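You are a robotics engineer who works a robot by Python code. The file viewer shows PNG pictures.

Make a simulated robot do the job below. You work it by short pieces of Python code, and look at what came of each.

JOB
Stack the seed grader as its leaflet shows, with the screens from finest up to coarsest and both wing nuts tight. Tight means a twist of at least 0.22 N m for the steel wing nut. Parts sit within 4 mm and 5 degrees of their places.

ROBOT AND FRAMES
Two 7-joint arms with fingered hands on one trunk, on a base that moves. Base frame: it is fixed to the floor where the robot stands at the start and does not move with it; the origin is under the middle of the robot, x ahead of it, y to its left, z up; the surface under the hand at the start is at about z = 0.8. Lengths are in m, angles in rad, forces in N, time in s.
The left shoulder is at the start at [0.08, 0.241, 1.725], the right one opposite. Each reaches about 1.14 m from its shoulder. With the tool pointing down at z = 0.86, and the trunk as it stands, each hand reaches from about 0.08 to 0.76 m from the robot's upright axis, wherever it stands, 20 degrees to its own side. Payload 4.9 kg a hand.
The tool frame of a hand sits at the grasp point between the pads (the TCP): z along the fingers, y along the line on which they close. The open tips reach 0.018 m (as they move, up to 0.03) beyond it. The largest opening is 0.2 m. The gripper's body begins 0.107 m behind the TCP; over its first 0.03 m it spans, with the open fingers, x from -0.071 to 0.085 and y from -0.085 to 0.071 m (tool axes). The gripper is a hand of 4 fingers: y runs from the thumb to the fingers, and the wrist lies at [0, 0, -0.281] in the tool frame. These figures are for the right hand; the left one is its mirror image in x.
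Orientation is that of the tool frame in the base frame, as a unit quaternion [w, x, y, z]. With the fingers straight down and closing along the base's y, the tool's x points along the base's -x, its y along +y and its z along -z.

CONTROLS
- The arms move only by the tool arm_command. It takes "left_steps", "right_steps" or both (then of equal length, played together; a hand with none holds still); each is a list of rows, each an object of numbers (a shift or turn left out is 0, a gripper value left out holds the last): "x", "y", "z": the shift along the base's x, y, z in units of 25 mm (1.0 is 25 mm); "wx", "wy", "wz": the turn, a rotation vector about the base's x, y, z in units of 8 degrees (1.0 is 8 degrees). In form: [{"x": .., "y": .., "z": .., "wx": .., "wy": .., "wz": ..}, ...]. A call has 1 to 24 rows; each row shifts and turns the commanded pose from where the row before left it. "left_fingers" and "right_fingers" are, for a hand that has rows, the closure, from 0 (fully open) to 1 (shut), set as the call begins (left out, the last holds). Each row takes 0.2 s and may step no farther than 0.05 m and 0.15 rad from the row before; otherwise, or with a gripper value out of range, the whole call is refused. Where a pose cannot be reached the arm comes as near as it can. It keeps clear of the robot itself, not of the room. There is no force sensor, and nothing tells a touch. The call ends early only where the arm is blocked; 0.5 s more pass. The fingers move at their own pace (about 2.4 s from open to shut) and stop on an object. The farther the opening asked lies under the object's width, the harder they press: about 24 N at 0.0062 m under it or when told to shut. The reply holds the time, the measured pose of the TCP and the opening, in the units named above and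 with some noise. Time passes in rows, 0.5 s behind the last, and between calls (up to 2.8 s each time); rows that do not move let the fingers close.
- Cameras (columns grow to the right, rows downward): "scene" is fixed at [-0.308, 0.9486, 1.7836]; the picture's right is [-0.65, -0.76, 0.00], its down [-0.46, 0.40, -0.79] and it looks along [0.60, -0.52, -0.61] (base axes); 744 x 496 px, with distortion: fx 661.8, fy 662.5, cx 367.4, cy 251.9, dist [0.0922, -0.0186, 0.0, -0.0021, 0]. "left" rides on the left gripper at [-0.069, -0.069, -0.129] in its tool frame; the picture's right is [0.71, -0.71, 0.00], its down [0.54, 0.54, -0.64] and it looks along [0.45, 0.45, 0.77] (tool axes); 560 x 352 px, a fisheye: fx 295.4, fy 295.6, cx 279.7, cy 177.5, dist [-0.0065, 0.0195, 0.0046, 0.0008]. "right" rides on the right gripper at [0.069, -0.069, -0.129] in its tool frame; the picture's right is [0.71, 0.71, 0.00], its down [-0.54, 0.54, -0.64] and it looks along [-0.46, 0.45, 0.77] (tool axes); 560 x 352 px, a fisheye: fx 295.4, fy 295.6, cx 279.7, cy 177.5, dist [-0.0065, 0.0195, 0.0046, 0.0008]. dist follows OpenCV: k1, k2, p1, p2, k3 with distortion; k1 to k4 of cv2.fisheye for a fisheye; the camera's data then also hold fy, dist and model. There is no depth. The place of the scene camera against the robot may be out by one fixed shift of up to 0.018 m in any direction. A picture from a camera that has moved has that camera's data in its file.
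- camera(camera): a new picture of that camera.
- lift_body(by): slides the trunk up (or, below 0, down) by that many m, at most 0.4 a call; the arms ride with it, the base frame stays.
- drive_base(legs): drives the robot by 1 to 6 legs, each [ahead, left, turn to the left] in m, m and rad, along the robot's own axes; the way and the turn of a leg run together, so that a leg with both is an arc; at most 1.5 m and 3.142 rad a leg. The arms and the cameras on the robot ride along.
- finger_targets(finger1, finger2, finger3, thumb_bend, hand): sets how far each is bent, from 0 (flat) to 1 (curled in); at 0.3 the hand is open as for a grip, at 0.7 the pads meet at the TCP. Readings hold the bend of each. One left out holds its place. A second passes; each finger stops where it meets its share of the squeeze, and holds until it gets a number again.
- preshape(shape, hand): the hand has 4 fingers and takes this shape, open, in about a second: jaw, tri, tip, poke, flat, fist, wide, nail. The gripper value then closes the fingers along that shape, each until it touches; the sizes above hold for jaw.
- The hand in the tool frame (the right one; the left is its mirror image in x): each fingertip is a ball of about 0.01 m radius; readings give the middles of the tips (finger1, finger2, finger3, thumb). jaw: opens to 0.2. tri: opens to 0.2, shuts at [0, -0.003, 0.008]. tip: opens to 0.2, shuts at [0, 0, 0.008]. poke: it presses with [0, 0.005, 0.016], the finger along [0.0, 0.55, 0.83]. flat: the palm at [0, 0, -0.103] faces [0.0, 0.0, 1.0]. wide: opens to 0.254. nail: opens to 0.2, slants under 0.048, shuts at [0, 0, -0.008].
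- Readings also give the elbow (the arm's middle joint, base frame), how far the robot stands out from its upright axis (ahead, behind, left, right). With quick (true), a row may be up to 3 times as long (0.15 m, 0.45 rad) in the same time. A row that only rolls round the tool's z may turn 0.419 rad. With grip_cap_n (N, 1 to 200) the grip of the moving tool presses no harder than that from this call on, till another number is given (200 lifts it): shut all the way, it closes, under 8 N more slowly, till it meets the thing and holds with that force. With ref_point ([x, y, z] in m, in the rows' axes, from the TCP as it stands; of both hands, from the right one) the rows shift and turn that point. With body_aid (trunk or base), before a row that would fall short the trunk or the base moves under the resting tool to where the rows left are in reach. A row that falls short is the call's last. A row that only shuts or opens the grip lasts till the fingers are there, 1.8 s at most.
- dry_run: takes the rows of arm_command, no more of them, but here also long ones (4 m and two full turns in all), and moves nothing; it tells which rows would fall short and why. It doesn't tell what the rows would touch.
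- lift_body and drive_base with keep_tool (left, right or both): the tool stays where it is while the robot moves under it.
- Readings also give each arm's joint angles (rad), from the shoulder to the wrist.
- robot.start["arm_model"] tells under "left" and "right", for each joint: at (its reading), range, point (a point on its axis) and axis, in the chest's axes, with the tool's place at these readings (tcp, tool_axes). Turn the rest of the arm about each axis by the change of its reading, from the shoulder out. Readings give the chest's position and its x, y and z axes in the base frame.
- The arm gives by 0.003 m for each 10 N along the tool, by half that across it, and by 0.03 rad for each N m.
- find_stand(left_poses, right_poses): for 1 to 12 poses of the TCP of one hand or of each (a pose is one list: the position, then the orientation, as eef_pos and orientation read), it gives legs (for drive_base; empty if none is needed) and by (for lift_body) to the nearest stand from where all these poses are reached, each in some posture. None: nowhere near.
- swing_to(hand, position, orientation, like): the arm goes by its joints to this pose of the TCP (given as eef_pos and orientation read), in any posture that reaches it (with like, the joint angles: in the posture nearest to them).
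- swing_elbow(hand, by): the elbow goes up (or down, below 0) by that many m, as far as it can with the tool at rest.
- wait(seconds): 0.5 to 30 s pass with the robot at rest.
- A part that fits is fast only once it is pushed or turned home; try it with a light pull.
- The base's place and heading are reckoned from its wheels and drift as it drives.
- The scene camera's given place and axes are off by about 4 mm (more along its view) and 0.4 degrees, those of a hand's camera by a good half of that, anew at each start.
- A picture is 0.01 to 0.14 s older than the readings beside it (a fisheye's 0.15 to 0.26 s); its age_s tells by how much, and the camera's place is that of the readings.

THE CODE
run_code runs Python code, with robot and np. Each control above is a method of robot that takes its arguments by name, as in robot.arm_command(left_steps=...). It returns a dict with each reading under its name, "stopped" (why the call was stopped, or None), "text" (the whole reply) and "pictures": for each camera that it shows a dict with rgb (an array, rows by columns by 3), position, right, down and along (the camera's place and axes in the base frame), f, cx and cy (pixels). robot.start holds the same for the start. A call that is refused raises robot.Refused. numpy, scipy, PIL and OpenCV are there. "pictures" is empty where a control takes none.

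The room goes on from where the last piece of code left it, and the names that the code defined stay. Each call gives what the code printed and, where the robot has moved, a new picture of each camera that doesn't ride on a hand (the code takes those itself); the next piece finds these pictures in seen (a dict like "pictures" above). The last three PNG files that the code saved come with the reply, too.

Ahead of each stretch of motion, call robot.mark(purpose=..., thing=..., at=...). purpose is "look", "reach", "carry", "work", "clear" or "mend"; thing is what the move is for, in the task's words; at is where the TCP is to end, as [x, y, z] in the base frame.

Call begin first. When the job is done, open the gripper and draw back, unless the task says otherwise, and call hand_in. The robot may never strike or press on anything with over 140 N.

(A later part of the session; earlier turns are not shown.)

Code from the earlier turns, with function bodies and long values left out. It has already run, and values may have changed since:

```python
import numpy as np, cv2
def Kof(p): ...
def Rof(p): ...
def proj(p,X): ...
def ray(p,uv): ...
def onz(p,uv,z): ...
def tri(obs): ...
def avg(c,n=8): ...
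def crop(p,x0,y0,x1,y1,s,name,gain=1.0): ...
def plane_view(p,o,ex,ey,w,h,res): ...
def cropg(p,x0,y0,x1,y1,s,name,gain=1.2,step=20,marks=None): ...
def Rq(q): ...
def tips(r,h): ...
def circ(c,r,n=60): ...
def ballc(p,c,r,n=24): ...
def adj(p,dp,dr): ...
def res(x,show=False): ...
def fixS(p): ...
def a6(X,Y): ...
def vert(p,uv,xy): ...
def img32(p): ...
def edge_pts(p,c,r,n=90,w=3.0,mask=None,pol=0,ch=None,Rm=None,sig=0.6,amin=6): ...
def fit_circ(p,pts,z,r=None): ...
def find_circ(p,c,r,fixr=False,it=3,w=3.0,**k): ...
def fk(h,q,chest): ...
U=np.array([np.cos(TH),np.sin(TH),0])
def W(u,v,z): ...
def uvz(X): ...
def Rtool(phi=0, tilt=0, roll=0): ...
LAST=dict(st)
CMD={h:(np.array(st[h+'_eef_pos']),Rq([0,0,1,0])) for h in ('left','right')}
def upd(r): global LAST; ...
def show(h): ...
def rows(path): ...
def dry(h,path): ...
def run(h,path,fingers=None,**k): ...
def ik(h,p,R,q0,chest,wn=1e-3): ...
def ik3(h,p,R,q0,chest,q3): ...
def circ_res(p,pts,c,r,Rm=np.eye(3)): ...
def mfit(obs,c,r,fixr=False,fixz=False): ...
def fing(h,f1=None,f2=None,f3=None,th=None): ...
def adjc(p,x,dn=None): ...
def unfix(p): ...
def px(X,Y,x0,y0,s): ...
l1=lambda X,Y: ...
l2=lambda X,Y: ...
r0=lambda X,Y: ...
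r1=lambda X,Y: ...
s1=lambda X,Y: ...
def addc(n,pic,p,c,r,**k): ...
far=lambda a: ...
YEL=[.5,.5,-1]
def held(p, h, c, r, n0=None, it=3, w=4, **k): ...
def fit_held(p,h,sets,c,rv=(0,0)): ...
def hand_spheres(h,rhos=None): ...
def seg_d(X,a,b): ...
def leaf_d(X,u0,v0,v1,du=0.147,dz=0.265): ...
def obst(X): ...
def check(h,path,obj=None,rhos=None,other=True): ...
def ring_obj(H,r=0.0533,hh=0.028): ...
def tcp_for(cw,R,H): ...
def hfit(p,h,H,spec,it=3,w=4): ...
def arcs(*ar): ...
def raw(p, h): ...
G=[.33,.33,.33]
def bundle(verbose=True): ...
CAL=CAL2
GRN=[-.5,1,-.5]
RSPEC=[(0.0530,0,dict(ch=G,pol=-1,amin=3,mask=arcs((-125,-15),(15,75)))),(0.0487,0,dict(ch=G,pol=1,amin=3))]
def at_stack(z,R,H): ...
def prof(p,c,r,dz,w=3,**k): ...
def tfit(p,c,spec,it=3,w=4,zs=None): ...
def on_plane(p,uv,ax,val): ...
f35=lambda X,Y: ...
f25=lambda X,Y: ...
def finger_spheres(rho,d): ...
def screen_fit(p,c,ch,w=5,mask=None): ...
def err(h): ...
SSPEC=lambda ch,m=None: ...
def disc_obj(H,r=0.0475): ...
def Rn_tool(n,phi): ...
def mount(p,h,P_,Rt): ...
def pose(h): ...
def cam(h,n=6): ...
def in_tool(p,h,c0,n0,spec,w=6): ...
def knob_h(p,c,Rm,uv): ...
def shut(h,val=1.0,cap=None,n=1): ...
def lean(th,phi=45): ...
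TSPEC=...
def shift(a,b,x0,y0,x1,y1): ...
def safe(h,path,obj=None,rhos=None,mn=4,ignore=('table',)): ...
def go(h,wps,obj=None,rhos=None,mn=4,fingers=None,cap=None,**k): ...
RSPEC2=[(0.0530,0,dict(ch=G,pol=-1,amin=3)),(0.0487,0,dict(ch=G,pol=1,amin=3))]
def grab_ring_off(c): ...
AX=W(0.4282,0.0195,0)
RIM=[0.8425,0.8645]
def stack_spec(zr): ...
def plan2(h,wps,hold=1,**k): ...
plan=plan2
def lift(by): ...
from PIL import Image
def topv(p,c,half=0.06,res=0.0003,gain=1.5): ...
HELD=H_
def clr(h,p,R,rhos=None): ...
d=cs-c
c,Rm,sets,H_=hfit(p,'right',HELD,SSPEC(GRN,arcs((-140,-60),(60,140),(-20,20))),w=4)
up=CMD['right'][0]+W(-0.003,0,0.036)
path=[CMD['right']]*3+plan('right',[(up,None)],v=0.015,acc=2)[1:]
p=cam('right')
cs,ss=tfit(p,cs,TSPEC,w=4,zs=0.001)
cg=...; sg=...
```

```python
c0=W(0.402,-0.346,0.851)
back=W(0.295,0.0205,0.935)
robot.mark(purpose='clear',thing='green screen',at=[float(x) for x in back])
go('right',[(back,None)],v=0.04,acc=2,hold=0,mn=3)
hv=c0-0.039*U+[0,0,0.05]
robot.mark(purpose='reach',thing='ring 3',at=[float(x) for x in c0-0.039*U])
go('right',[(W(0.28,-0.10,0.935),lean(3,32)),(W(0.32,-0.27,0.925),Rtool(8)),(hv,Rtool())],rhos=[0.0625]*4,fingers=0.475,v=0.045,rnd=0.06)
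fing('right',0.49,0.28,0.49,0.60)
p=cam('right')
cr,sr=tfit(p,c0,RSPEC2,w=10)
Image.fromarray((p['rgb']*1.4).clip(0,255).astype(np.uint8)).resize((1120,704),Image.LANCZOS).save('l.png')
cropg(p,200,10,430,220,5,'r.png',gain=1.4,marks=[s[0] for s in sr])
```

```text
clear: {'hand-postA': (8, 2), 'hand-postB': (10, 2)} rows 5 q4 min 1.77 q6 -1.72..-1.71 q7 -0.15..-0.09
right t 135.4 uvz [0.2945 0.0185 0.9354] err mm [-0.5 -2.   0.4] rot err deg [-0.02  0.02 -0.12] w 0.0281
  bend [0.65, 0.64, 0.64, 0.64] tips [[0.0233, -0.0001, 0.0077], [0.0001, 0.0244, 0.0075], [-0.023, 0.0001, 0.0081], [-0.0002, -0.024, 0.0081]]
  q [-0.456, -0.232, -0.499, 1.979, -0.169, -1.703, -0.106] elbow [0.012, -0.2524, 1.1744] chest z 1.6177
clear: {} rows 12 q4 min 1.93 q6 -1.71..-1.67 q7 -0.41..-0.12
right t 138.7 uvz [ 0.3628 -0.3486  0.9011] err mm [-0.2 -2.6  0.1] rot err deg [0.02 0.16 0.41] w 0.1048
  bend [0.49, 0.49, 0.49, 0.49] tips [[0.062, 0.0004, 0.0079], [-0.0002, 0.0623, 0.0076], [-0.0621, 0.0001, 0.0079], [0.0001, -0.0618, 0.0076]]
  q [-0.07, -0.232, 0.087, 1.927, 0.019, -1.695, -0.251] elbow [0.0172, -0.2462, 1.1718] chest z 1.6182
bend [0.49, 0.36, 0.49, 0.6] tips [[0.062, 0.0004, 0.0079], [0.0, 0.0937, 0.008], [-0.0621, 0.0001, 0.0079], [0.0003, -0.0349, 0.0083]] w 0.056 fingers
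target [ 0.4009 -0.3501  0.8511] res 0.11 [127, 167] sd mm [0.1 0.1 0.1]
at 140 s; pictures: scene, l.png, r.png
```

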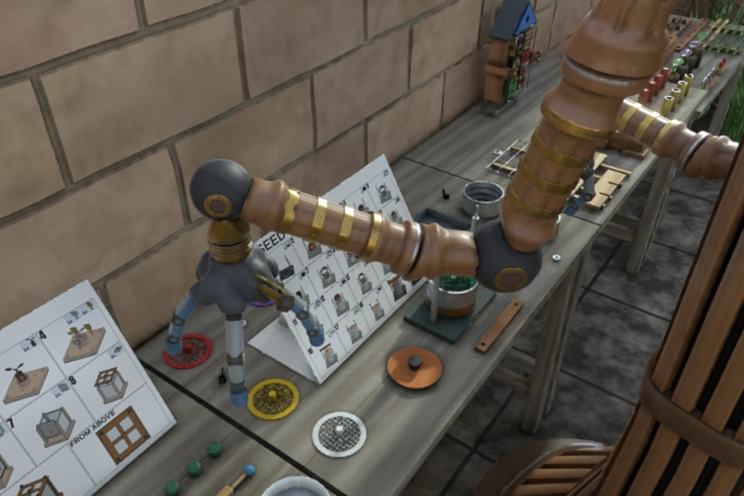

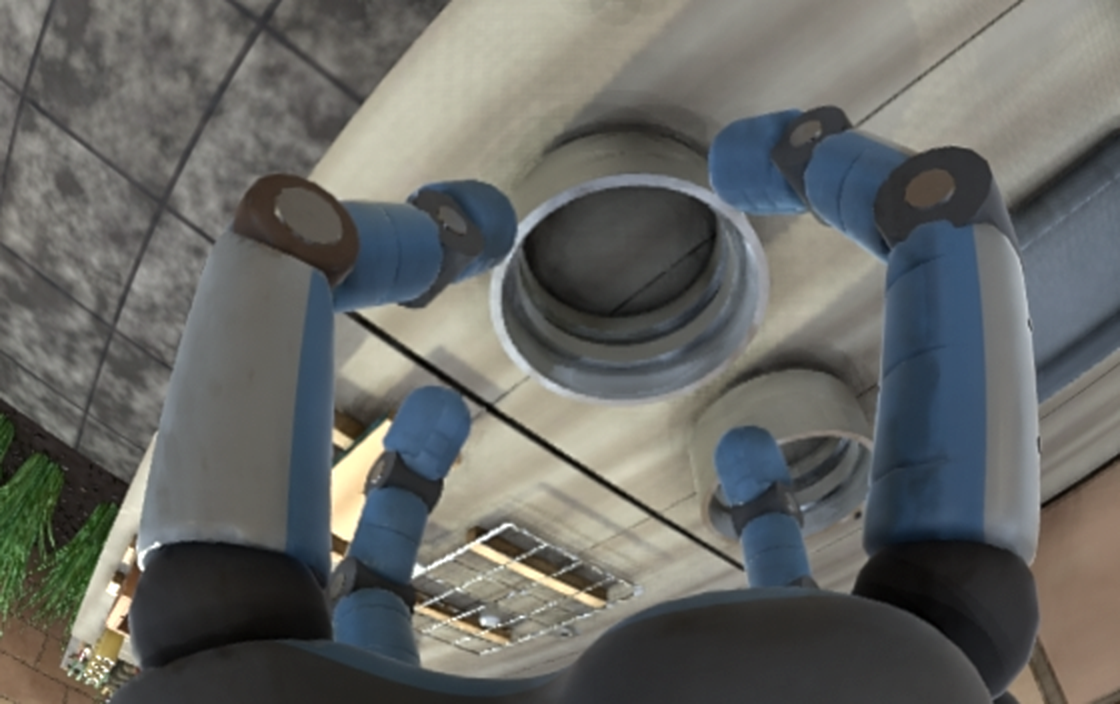

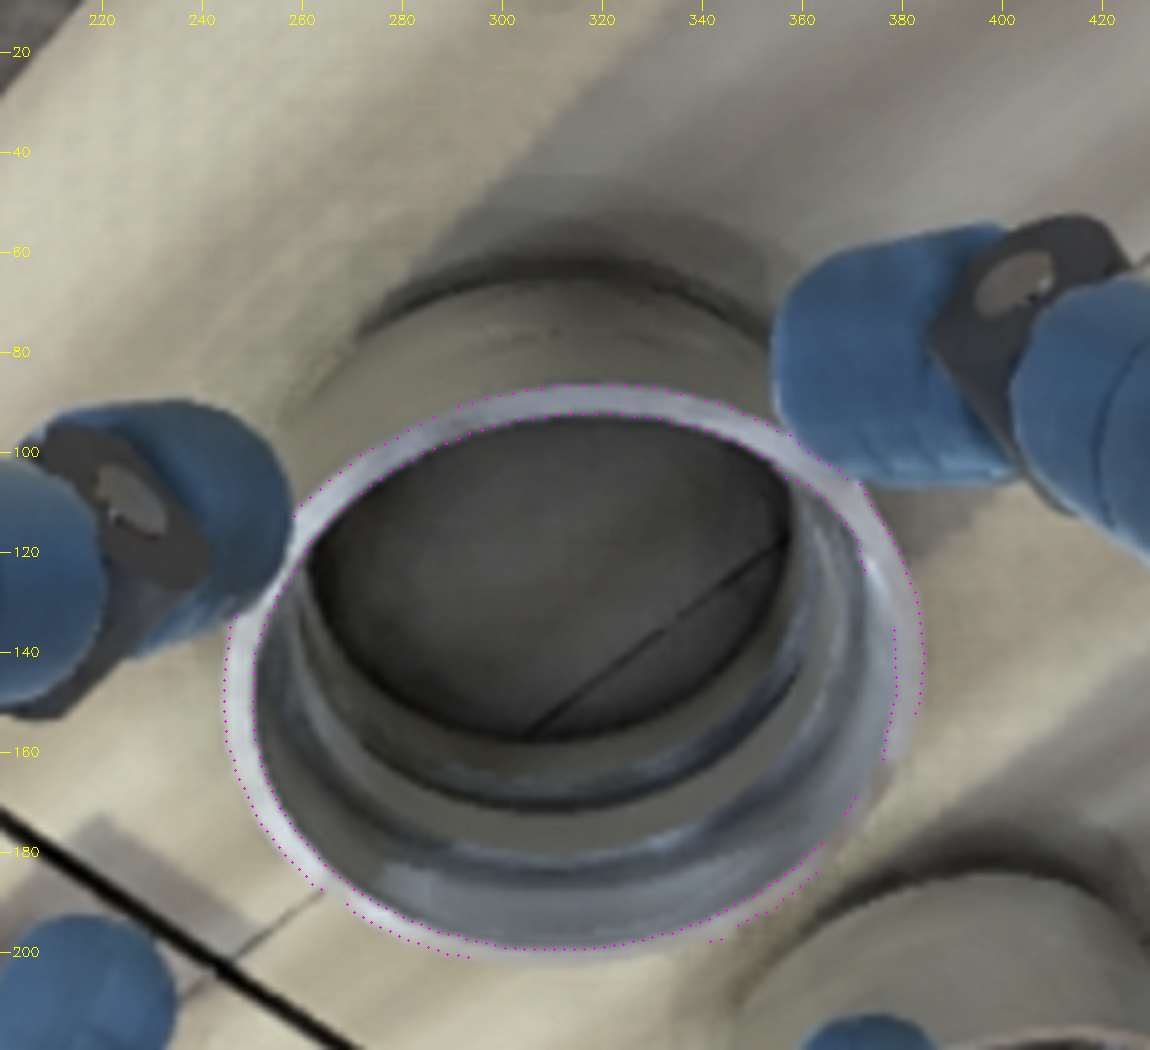

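```python
def grab_ring_off(c):
    e=err('right'); e[2]=0
    go('right',[(c-0.039*U+[0,0,-0.0015]+W(0.0005,0,0)-e,Rtool())],v=0.012,acc=3)
    p=cam('right'); c2,_=tfit(p,c,RSPEC2,w=5)
    rad=np.linalg.norm((tips(LAST,'right')-c2)[:,:2],axis=1); print('tip radii',rad.round(4),'TCP-rim',uvz(pose('right')[0]-c2).round(4))
    assert np.linalg.norm(c2-c)<0.005
    fing('right',0.552,0.357,0.552,0.655)
    p=cam('right'); P_,Rt=pose('right')
    o=hfit(p,'right',(np.array([0,0.0398,-0.002]),Rt.T),RSPEC,w=4); return p,o
p,(c,Rm,sets,HELD)=grab_ring_off(cr)
cropg(p,200,60,440,290,4,'r.png',gain=1.4,marks=[s[0] for s in sets])
```

```text
clear: {'hand-table': (30, 8)} rows 8 q4 min 1.80 q6 -1.69..-1.57 q7 -0.25..-0.25
right t 142.0 uvz [ 0.3606 -0.3502  0.849 ] err mm [-0.7 -1.7 -0.6] rot err deg [0.02 0.16 0.41] w 0.056
  bend [0.49, 0.28, 0.49, 0.6] tips [[0.062, 0.0004, 0.0079], [0.0, 0.1125, 0.007], [-0.0621, 0.0001, 0.0079], [0.0003, -0.0349, 0.0083]]
  q [-0.068, -0.232, 0.089, 1.801, 0.019, -1.569, -0.258] elbow [0.0173, -0.2457, 1.1743] chest z 1.6182
target [ 0.4011 -0.3502  0.8503] res 0.19 [111, 139] sd mm [0.1 0.1 0.1]
tip radii [0.0741 0.0719 0.0739 0.0755] TCP-rim [-0.0401  0.0001 -0.0007]
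bend [0.55, 0.34, 0.55, 0.65] tips [[0.0478, -0.0002, 0.0077], [0.0012, 0.1014, 0.0075], [-0.0478, -0.0003, 0.0083], [-0.0001, -0.0228, 0.0076]] w 0.0381 fingers
centre [ 0.4014 -0.3497  0.851 ] in tool [ 0.0001  0.0403 -0.0015] normal lean deg (u,v) [ 0.17 -0.07] res 0.11 [35, 132]
at 143 s; pictures: scene, r.png
```

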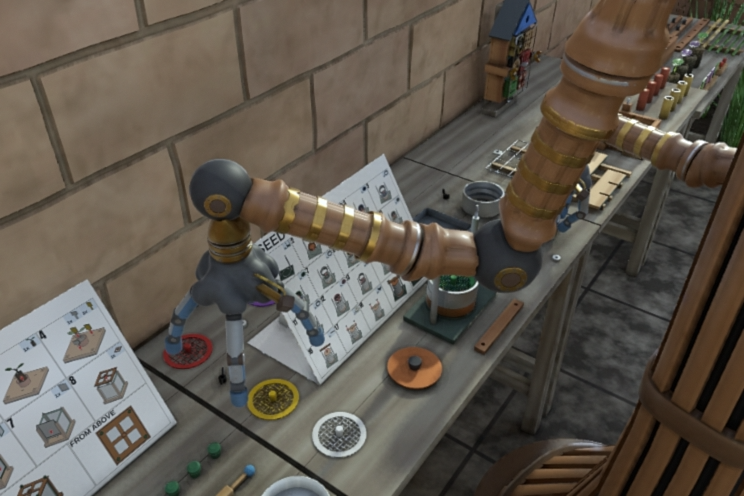

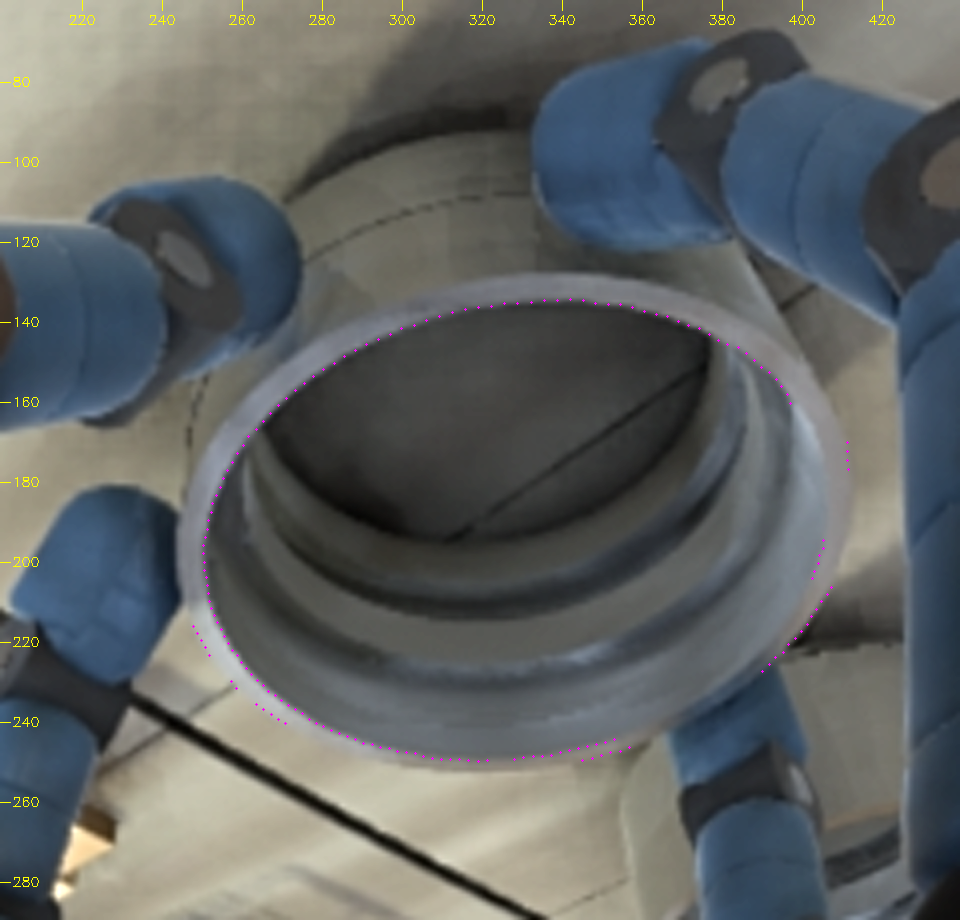

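```python
def carry_ring(zr,first):
    hov=at_stack(zr+0.044,Rtool(),HELD); z=hov[2]+0.003
    P0=CMD['right'][0]
    wps=[(P0+[0,0,0.035],None)]+[(W(u,v,zz if zz else z),None) for u,v,zz in first]+[(W(0.268,-0.10,z),None),(W(0.275,0.0205,z),None),(hov,None)]
    path=plan('right',wps,v=0.04,rnd=0.05,acc=4,hold=2)
    safe('right',path,ring_obj(HELD,hh=0.03),mn=4)
    robot.mark(purpose='carry',thing='ring',at=[float(x) for x in hov-[0,0,0.022]])
    run('right',path)
carry_ring(RIM[2],[(0.32,-0.27,0.92)])
p=cam('right')
c,Rm,sets,H_=hfit(p,'right',HELD,RSPEC,w=4)
cs,ss=tfit(p,AX+[0,0,RIM[2]],stack_spec(RIM[2]),w=5,zs=0.001)
print('offset',uvz(cs-c).round(4))
cropg(p,200,40,440,270,4,'r.png',gain=1.4,marks=[s[0] for s in sets]+[(s[0],(0,255,255)) for s in ss])
```

```text
clear: {'hand-postA': (17, 19), 'hand-postB': (18, 19), 'hand-table': (35, 1), 'obj-postA': (14, 17), 'obj-postB': (13, 19), 'obj-table': (25, 1)} rows 19 q4 min 1.77 q6 -1.78..-1.58 q7 -0.25..0.76
right t 147.2 uvz [0.388  0.018  0.9277] err mm [ 0.1 -1.4 -1.6] rot err deg [-0.12  0.34  0.41] w 0.037
  bend [0.55, 0.34, 0.55, 0.65] tips [[0.0472, -0.0009, 0.0075], [0.0008, 0.0993, 0.0078], [-0.0476, 0.001, 0.0085], [-0.0001, -0.0228, 0.0076]]
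  q [-0.199, -0.005, -0.672, 1.772, -0.003, -1.77, 0.632] elbow [0.104, -0.2101, 1.1693] chest z 1.6166
centre [0.4264 0.0189 0.9306] in tool [ 0.0006  0.0387 -0.0016] normal lean deg (u,v) [0.24 0.23] res 0.2 [57, 148]
target [0.429  0.0184 0.885 ] res 0.11 [45, 12, 2, 7] sd mm [0.3 0.3 0.4]
offset [ 0.0027 -0.0004 -0.0456]
at 147 s; pictures: scene, r.png
```

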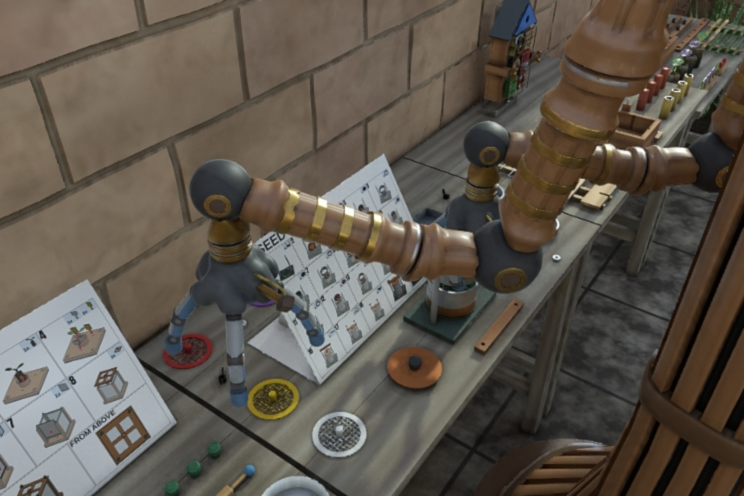

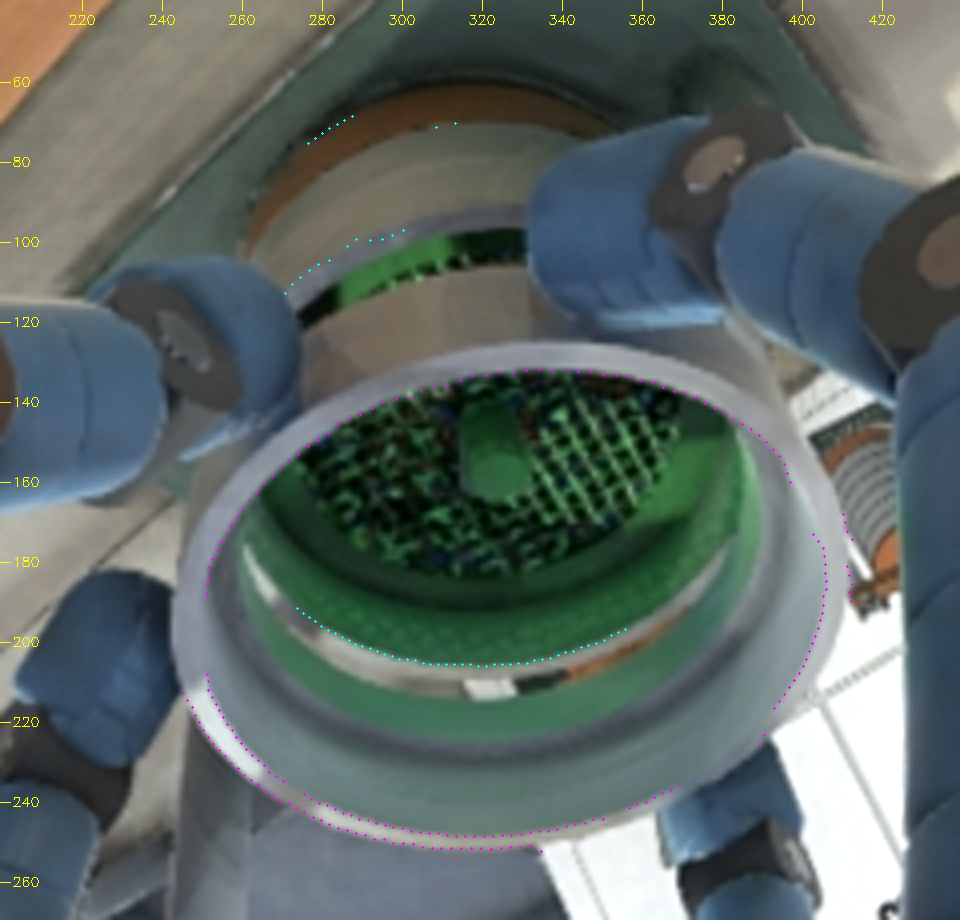

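```python
def stack_spec2(zr,chn=[0,0,1]):
    nearw=arcs((135,180),(-180,-170))
    return [(0.0487,0,dict(ch=G,pol=1,amin=4,mask=arcs((-90,-5)))),(0.0487,0,dict(ch=chn,pol=1,amin=4,mask=arcs((135,180),(-180,-178)) if False else arcs((112,175)))),(0.0530,0,dict(ch=[-1,0,1],pol=-1,amin=2,mask=arcs((118,175))))]
cs,ss=tfit(p,cs,stack_spec2(RIM[2]),w=4,zs=0.002)
print('offset',uvz(cs-c).round(4))
cropg(p,250,50,380,220,6,'r.png',gain=1.4,marks=[s[0] for s in sets]+[(s[0],(0,255,255)) for s in ss]+[(proj(p,circ(cs,0.006,20)),(255,255,0))])
```

```text
target [0.4275 0.0198 0.887 ] res 0.11 [43, 21, 21] sd mm [0.2 0.2 0.3]
offset [ 0.0011  0.001  -0.0436]
at 147 s; pictures: r.png
```

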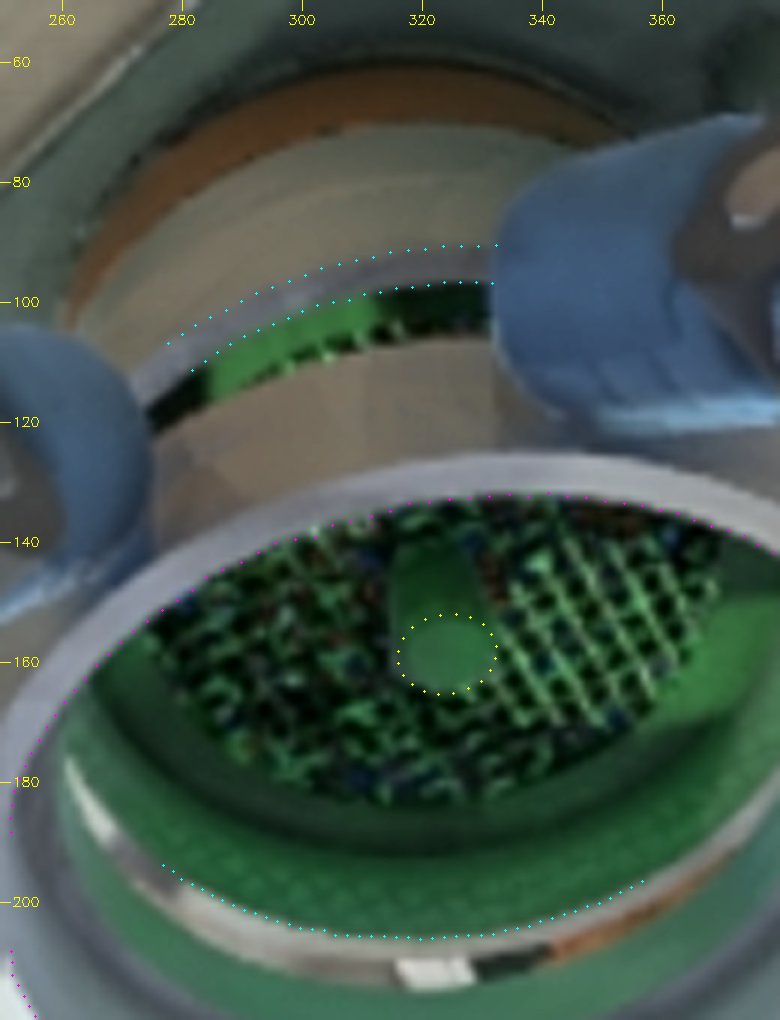

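```python
def seat_ring(off,press=0.0012):
    P0=CMD['right'][0]; lat=np.r_[off[:2],0]; dz=off[2]+0.022-press
    go('right',[(P0+lat+[0,0,off[2]+0.035],None),(P0+lat+[0,0,dz],None)],v=0.005,acc=2,rnd=0.003)
seat_ring(cs-c)
p=cam('right')
c,Rm,sets,H_=hfit(p,'right',H_,RSPEC,w=4)
print('rim rel. to lower rim',uvz(c-cs).round(4))
cropg(p,200,40,440,270,4,'r.png',gain=1.4,marks=[s[0] for s in sets])
```

```text
clear: {'hand-postA': (12, 5), 'hand-postB': (13, 5)} rows 7 q4 min 1.72 q6 -1.77..-1.72 q7 0.64..0.64
right t 148.9 uvz [0.389  0.0177 0.9081] err mm [-0.  -2.6  1.6] rot err deg [-0.07  0.09  0.41] w 0.0371
  bend [0.55, 0.34, 0.55, 0.65] tips [[0.0472, -0.0009, 0.0075], [0.0008, 0.0993, 0.0078], [-0.0476, 0.001, 0.0085], [-0.0002, -0.0215, 0.0072]]
  q [-0.199, -0.009, -0.67, 1.721, -0.007, -1.714, 0.63] elbow [0.1026, -0.2081, 1.1697] chest z 1.6167
centre [0.4275 0.019  0.9095] in tool [ 0.0005  0.039  -0.0018] normal lean deg (u,v) [0.23 0.01] res 0.1 [61, 157]
rim rel. to lower rim [ 0.0001 -0.0009  0.0225]
at 149 s; pictures: scene, r.png
```

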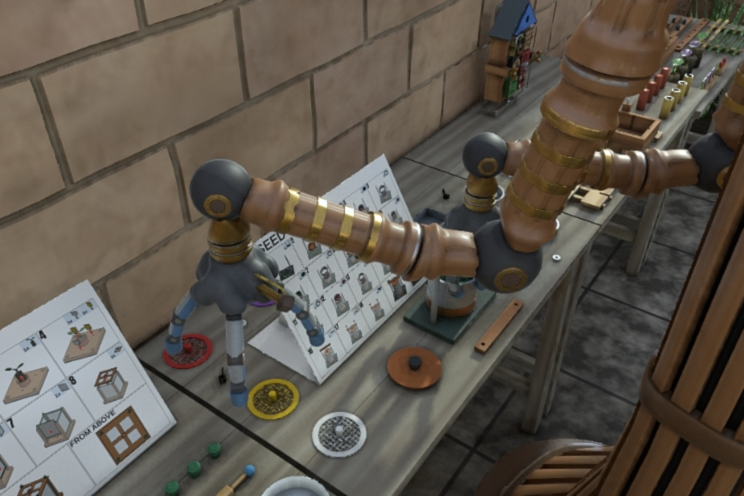

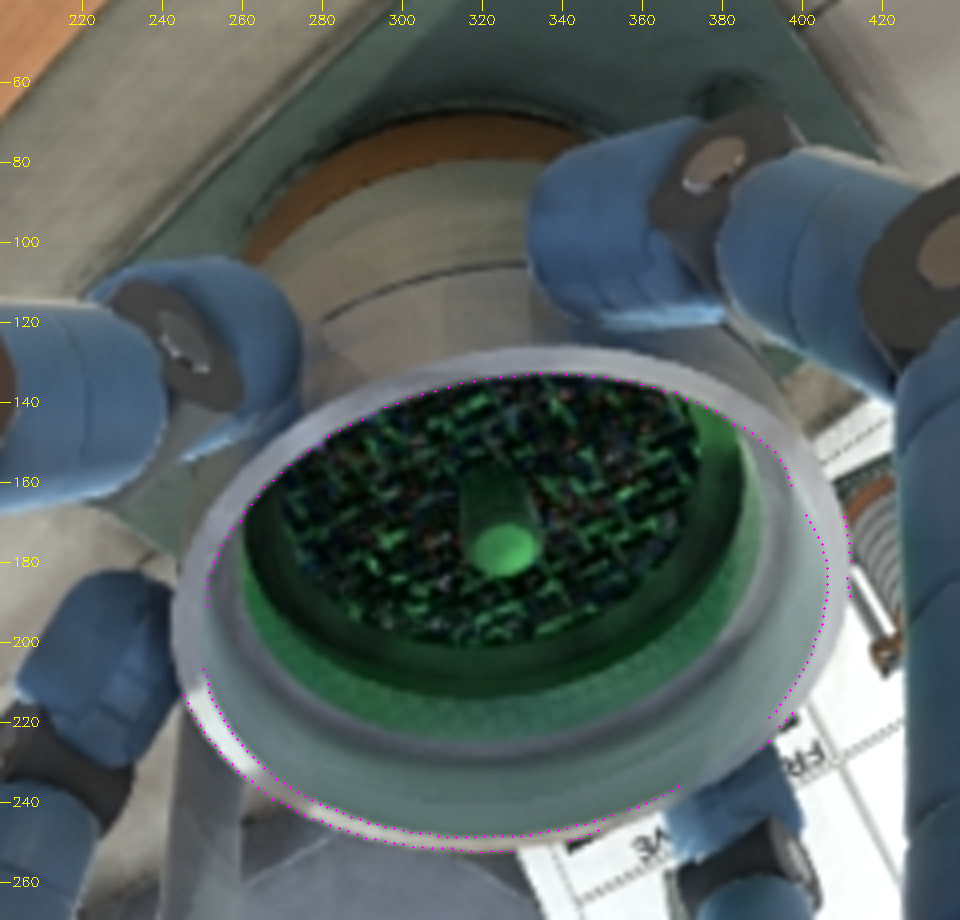

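```python
up=CMD['right'][0]+[0,0,0.045]
robot.mark(purpose='clear',thing='ring 3',at=[float(x) for x in up])
fing('right',0.505,0.29,0.505,0.61)
p=cam('right'); Pseam=p
c3,ss=tfit(p,c,RSPEC2[1:],w=4)
cropg(p,200,40,440,270,4,'r.png',gain=1.4,marks=[s[0] for s in ss])
PL=cam('left'); cy=screen_fit(PL,W(0.565,0.4345,0.8025),YEL)
S=adjc(avg('scene',8),CAL['S']); cy2=screen_fit(S,W(0.565,0.4345,0.8025),YEL); cw=screen_fit(S,W(0.417,0.424,0.8025),G)
show('left')
```

```text
bend [0.5, 0.3, 0.5, 0.61] tips [[0.0605, -0.0013, 0.0079], [0.0003, 0.1096, 0.006], [-0.0586, -0.0005, 0.008], [-0.0002, -0.0325, 0.0084]] w 0.0527 fingers
target [0.4264 0.0191 0.9097] res 0.11 [158] sd mm [0.1 0.1 0.1]
screen [0.5664 0.434  0.8024] 0.09 150
screen [0.5642 0.4354 0.8057] 0.1 150
screen [0.4164 0.4246 0.8052] 0.1 150
left t 150.1 uvz [0.5393 0.4993 1.0234] err mm [-0.7 -0.7  3.4] rot err deg [-0.29 -0.   -0.01] w 0.1998
  bend [0.3, 0.3, 0.3, 0.3] tips [[-0.1095, -0.0001, 0.0077], [-0.0001, 0.1104, 0.0078], [0.1092, 0.0003, 0.0085], [-0.0005, -0.1095, 0.008]]
  q [0.394, 0.138, 0.499, 1.859, -0.068, -1.977, -1.555] elbow [0.1627, 0.2968, 1.1801] chest z 1.6166
at 150 s; pictures: scene, r.png
```

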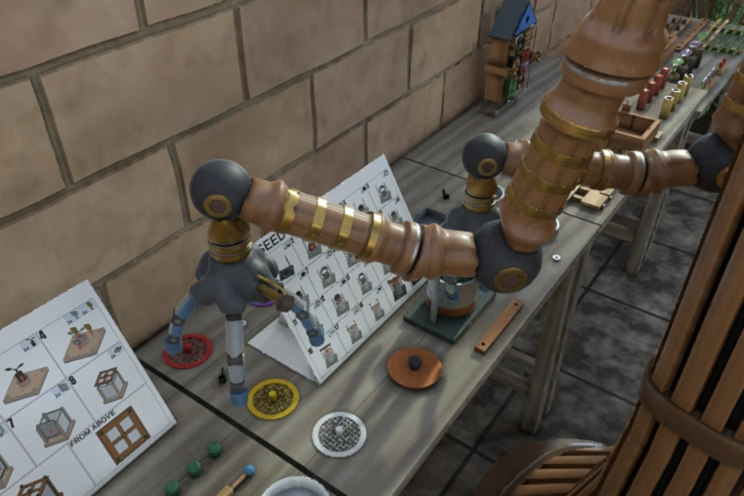

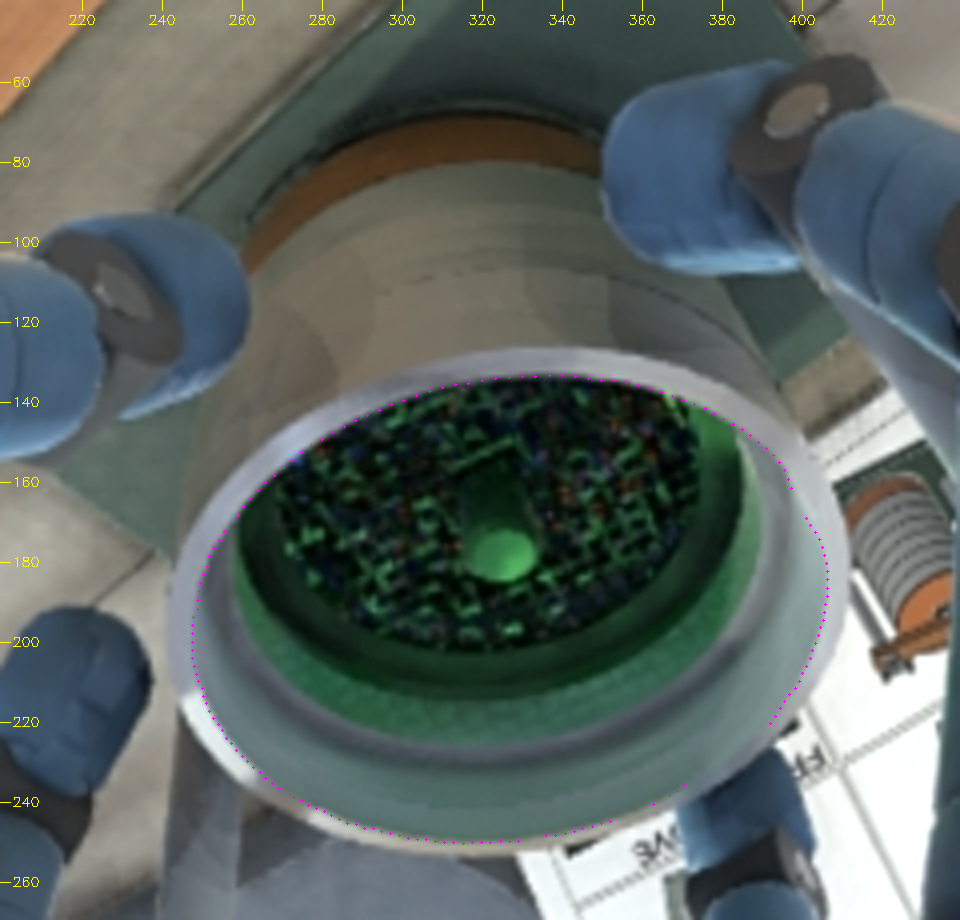

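```python
RIM.append(0.9092)
def run2(pr,pl,fr=None,fl=None,**k):
    n=max(len(pr),len(pl)); pr=pr+[pr[-1]]*(n-len(pr)); pl=pl+[pl[-1]]*(n-len(pl))
    a,b=rows(pr),rows(pl); nc=int(np.ceil(len(a)/24)); per=int(np.ceil(len(a)/nc))
    for i in range(0,len(a),per):
        kw=dict(right_steps=a[i:i+per],left_steps=b[i:i+per],**k)
        if i==0 and fr is not None: kw['right_fingers']=fr
        if i==0 and fl is not None: kw['left_fingers']=fl
        r=upd(robot.arm_command(**kw))
        if r['stopped']:
            for h in CMD: CMD[h]=pose(h)
            print(r['text']); show('right'); show('left'); raise RuntimeError('stopped')
    CMD['right']=pr[-1]; CMD['left']=pl[-1]; show('right'); show('left'); return r
print(clr('left',cy+[0,0,0.0213],Rtool(-45),[0.025]*4))
cr=W(0.401,-0.350,0.8295)
P0=CMD['right'][0]
pr=plan('right',[(P0+[0,0,0.047],None),(W(0.272,0.0205,0.955),None),(W(0.265,-0.11,0.95),None),(W(0.32,-0.28,0.915),None),(cr-0.039*U+[0,0,0.05]+W(0,0.002,0),None)],v=0.042,rnd=0.045,acc=3)
safe('right',pr)
pl=plan('left',[(W(0.545,0.475,0.98),Rtool(-48)),(cy+W(0,0.012,0.09),Rtool(-45)),(cy+W(0.001,0.001,0.045),Rtool(-45))],v=0.02,rnd=0.04,acc=3)
pl=[pl[0]]*4+pl
safe('left',pl[:10],rhos=[0.09]*4); safe('left',pl,rhos=[0.035]*4); print(len(pr),len(pl))
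```

```text
{'leaflet': (7.8, [-0.023, 0.055, -0.113]), 'table': (4.5, [-0.025, 0.0, 0.008])}
clear: {'hand-postA': (12, 1), 'hand-postB': (13, 1)} rows 17 q4 min 1.74 q6 -1.84..-1.64 q7 -0.44..0.64
clear: {'hand-leaflet': (24, 9)} rows 9 q4 min 1.75 q6 -1.97..-1.82 q7 -1.56..-1.41
clear: {'hand-leaflet': (13, 17), 'hand-table': (28, 17)} rows 17 q4 min 1.50 q6 -1.97..-1.57 q7 -1.56..-1.29
18 18
at 150 s; pictures: scene
```

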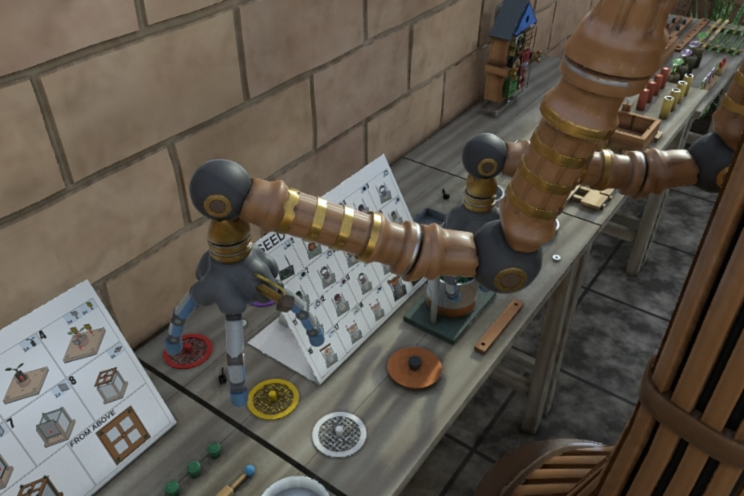

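```python
robot.mark(purpose='reach',thing='yellow screen (left hand) and ring 4 (right hand)',at=[float(x) for x in cy+[0,0,0.021]])
run2(pr,pl,fl=0.85)
p=cam('left')
c,Rm,sets,H_=hfit(p,'left',((cy-pose('left')[0])@pose('left')[1],pose('left')[1].T),SSPEC(YEL),w=5)
cropg(p,170,30,390,220,5,'l.png',gain=1.4,marks=[s[0] for s in sets])
q=cam('right'); cr,sr=tfit(q,cr,RSPEC2,w=6)
cropg(q,200,10,430,220,4,'r.png',gain=1.4,marks=[s[0] for s in sr])
```

```text
right t 153.8 uvz [ 0.3615 -0.3488  0.8776] err mm [-0.5 -0.8 -1.9] rot err deg [0.11 0.23 0.41] w 0.0527
  bend [0.5, 0.28, 0.5, 0.61] tips [[0.0605, -0.0013, 0.0079], [-0.0002, 0.1126, 0.0071], [-0.0601, 0.0, 0.0081], [-0.0002, -0.0325, 0.0084]]
  q [-0.077, -0.234, 0.094, 1.871, 0.021, -1.639, -0.253] elbow [0.0149, -0.2481, 1.1722] chest z 1.6164
left t 153.8 uvz [0.564  0.432  0.8516] err mm [-3.5 -3.   4.2] rot err deg [-0.12  0.44 -0.09] w 0.0301
  bend [0.64, 0.64, 0.64, 0.64] tips [[-0.0256, 0.0001, 0.0084], [0.0, 0.0251, 0.0087], [0.0237, 0.0002, 0.0076], [0.0003, -0.025, 0.0082]]
  q [0.298, 0.068, 0.433, 1.508, -0.03, -1.576, -1.285] elbow [0.1392, 0.2789, 1.174] chest z 1.6164
centre [0.5655 0.4338 0.8025] in tool [0.0019 0.0007 0.049 ] normal lean deg (u,v) [-0.26 -0.04] res 0.1 [100]
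target [ 0.4013 -0.3515  0.8279] res 0.19 [156, 170] sd mm [0.1 0.1 0.1]
at 154 s; pictures: scene, l.png, r.png
```

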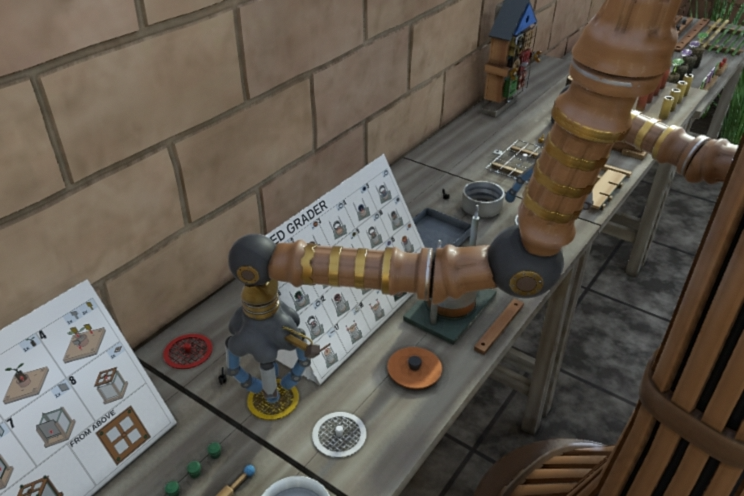

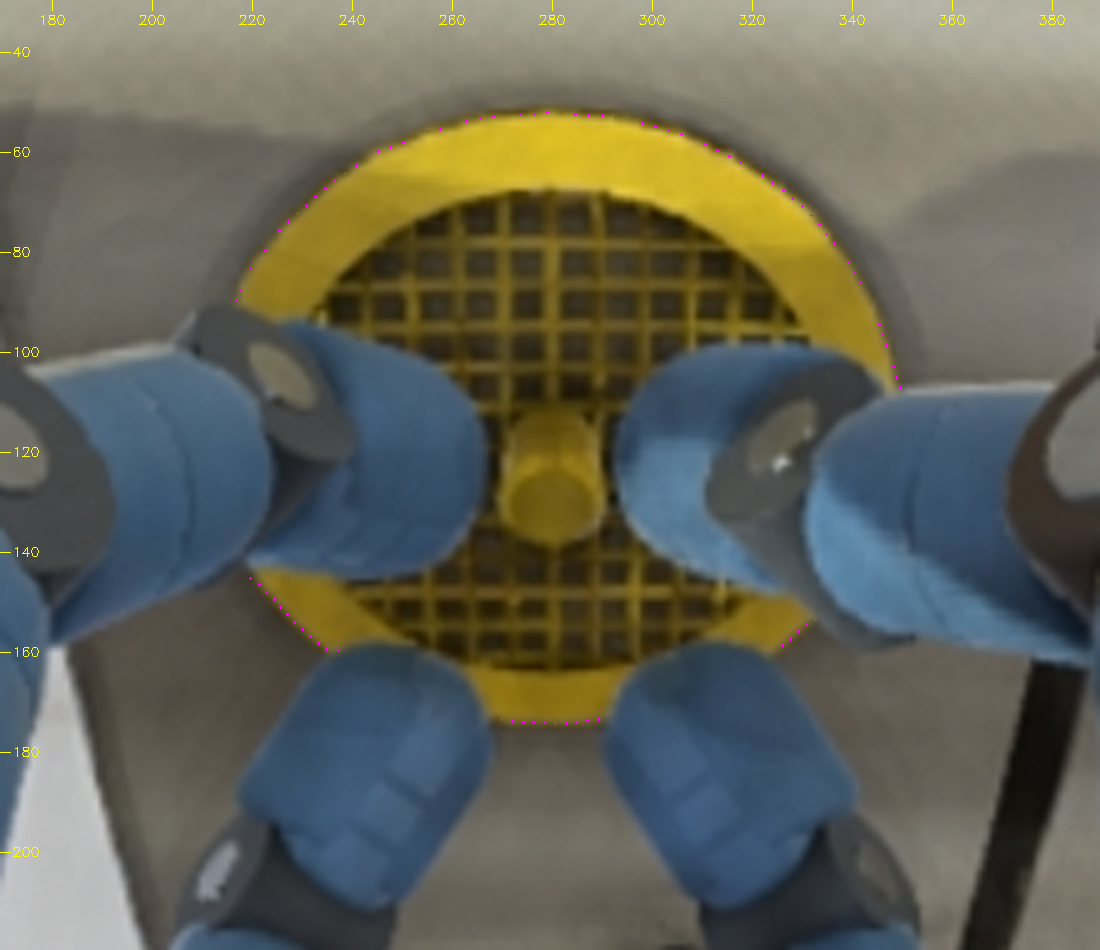

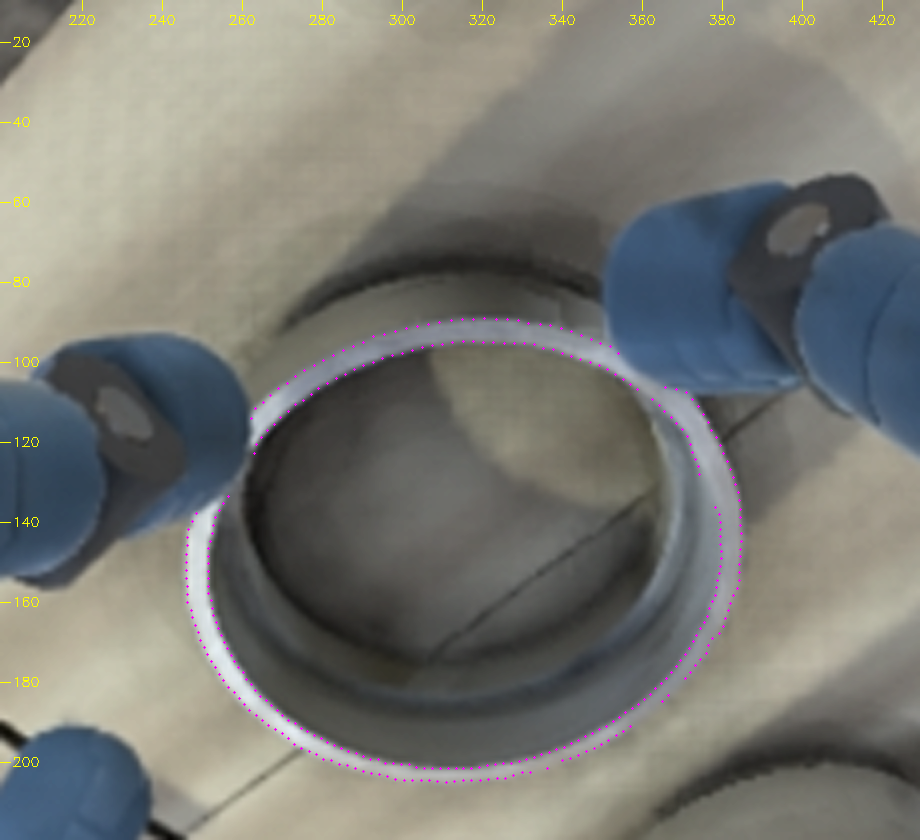

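```python
P_,Rt=pose('left')
tl=CMD['left'][0]+Rt@(H_[0]-np.array([0,0,0.0217]))
pl=plan('left',[(tl,None)],v=0.008,acc=3); safe('left',pl)
cr[2]=0.829
e=err('right'); e[2]=0
pr=plan('right',[(cr-0.039*U+[0,0,-0.0015]+W(0.0005,0,0)-e,Rtool())],v=0.012,acc=3); safe('right',pr)
run2(pr,pl)
p=cam('left')
c,Rm,sets,H_=hfit(p,'left',((c-pose('left')[0])@pose('left')[1],pose('left')[1].T),SSPEC(YEL),w=5)
cropg(p,170,30,390,220,5,'l.png',gain=1.4,marks=[s[0] for s in sets])
q=cam('right'); c2,sr=tfit(q,cr,RSPEC2,w=5)
print('tip radii',np.linalg.norm((tips(LAST,'right')-c2)[:,:2],axis=1).round(4),'TCP-rim',uvz(pose('right')[0]-c2).round(4))
```

```text
clear: {'hand-leaflet': (8, 7), 'hand-table': (1, 7)} rows 7 q4 min 1.42 q6 -1.56..-1.50 q7 -1.29..-1.29
clear: {'hand-table': (8, 8)} rows 8 q4 min 1.75 q6 -1.64..-1.52 q7 -0.25..-0.25
right t 155.7 uvz [ 0.361  -0.3509  0.8264] err mm [-1.3 -0.  -1.1] rot err deg [0.02 0.16 0.41] w 0.0527
  bend [0.5, 0.28, 0.5, 0.61] tips [[0.0605, -0.0013, 0.0079], [-0.0002, 0.1126, 0.0071], [-0.0601, 0.0, 0.0081], [-0.0002, -0.0325, 0.0084]]
  q [-0.075, -0.223, 0.096, 1.737, 0.019, -1.513, -0.26] elbow [0.0213, -0.2491, 1.1715] chest z 1.6164
left t 155.7 uvz [0.5655 0.4342 0.8223] err mm [-3.5 -1.7  2.2] rot err deg [-0.12  0.44 -0.09] w 0.0301
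  bend [0.64, 0.64, 0.64, 0.64] tips [[-0.0256, 0.0001, 0.0084], [-0.0001, 0.0253, 0.008], [0.0256, -0.0004, 0.008], [0.0003, -0.025, 0.0082]]
  q [0.305, 0.084, 0.435, 1.426, -0.037, -1.508, -1.292] elbow [0.1461, 0.2788, 1.1757] chest z 1.6164
centre [0.5649 0.435  0.802 ] in tool [-0.0002 -0.0003  0.0211] normal lean deg (u,v) [-0.1  -0.19] res 0.18 [91]
target [ 0.3987 -0.3506  0.8285] res 0.19 [129, 160] sd mm [0.1 0.1 0.1]
tip radii [0.0719 0.0749 0.071  0.0702] TCP-rim [-0.0378 -0.001  -0.0019]
at 156 s; pictures: scene, l.png
```

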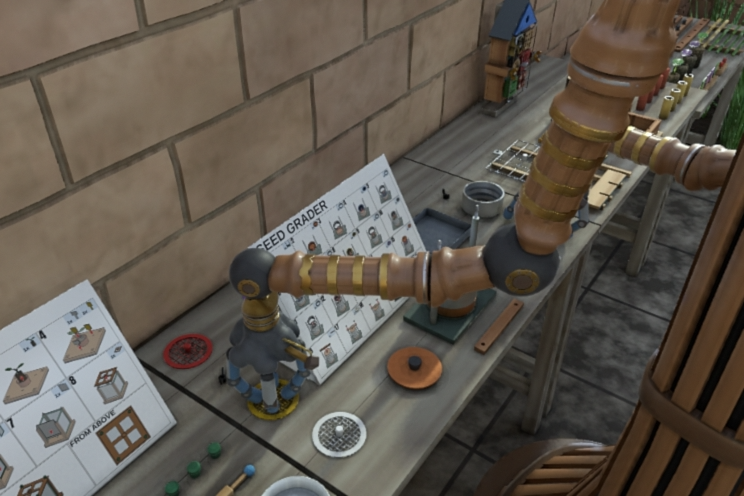

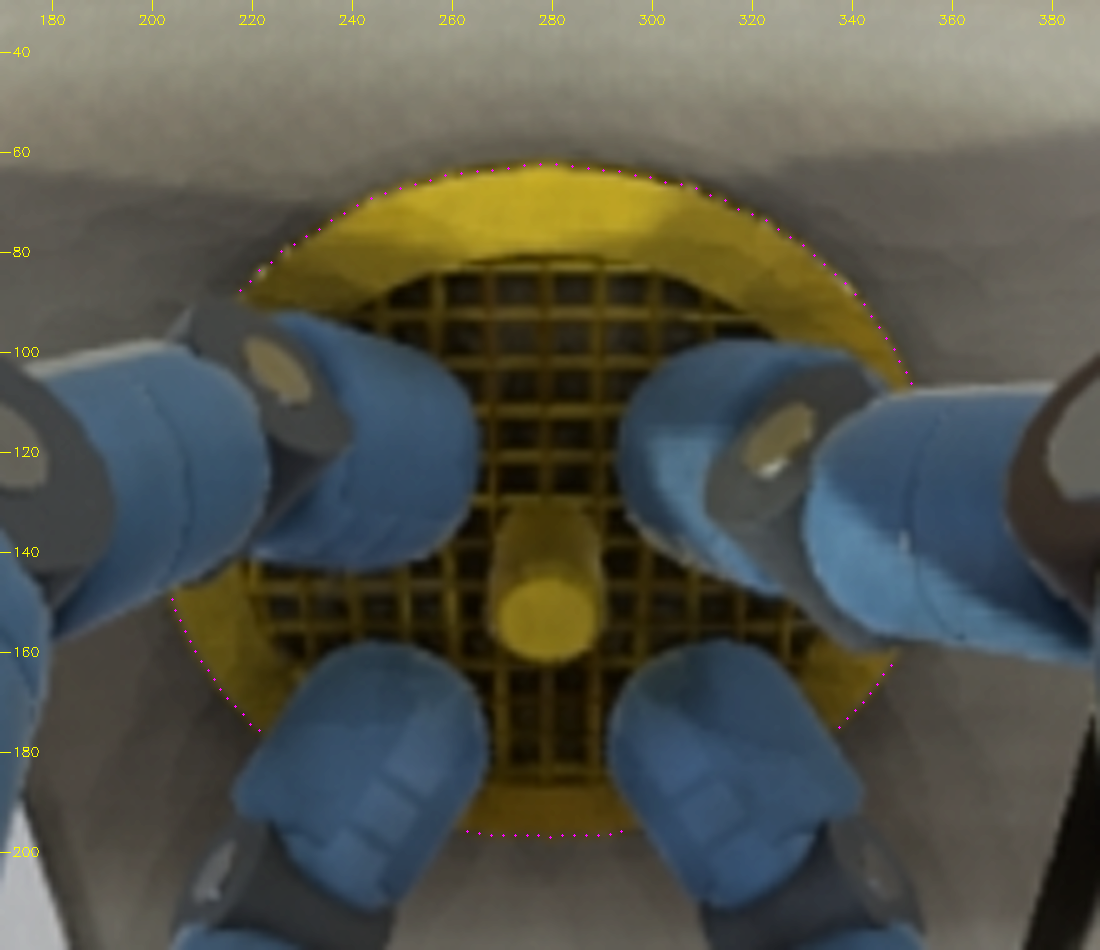

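```python
shut('left',1.0,cap=7,n=3)
fing('right',0.552,0.357,0.552,0.655)
q=cam('right'); P_,Rt=pose('right')
c4,Rm4,sets4,HR=hfit(q,'right',(np.array([0,0.0392,-0.002]),Rt.T),RSPEC,w=4)
p=cam('left'); show('left')
c,Rm,sets,HL=hfit(p,'left',H_,SSPEC(YEL),w=4)
cropg(p,170,30,390,220,4,'l.png',gain=1.4,marks=[s[0] for s in sets])
cropg(q,200,60,440,290,3,'r.png',gain=1.4,marks=[s[0] for s in sets4])
```

```text
left t 157.2 uvz [0.5656 0.4341 0.8222] err mm [-3.4 -1.7  2.1] rot err deg [-0.12  0.44 -0.09] w 0.0085
  bend [0.68, 0.68, 0.68, 0.68] tips [[-0.0134, 0.0001, 0.0081], [0.0001, 0.0151, 0.0083], [0.0157, -0.0003, 0.0079], [-0.0001, -0.0138, 0.0081]]
  q [0.305, 0.084, 0.435, 1.426, -0.037, -1.508, -1.292] elbow [0.1461, 0.2788, 1.1757] chest z 1.6163
bend [0.55, 0.32, 0.55, 0.65] tips [[0.0474, 0.0002, 0.0085], [0.0001, 0.1038, 0.0075], [-0.047, 0.0001, 0.0098], [-0.0001, -0.0225, 0.0085]] w 0.0373 fingers
centre [ 0.4031 -0.3507  0.8294] in tool [ 0.0007  0.042  -0.0028] normal lean deg (u,v) [ 0.11 -0.02] res 0.11 [40, 145]
left t 158.5 uvz [0.5654 0.4349 0.8231] err mm [-3.6 -0.9  3. ] rot err deg [-0.11  0.42 -0.09] w 0.0085
  bend [0.68, 0.68, 0.68, 0.68] tips [[-0.0134, 0.0001, 0.0081], [0.0001, 0.0151, 0.0083], [0.0157, -0.0003, 0.0079], [-0.0001, -0.0138, 0.0081]]
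  q [0.305, 0.084, 0.435, 1.426, -0.037, -1.508, -1.292] elbow [0.1461, 0.2788, 1.1757] chest z 1.6164
centre [0.5675 0.4352 0.8015] in tool [0.0018 0.0013 0.0216] normal lean deg (u,v) [-0.83 -0.05] res 0.12 [91]
at 159 s; pictures: scene, l.png, r.png
```

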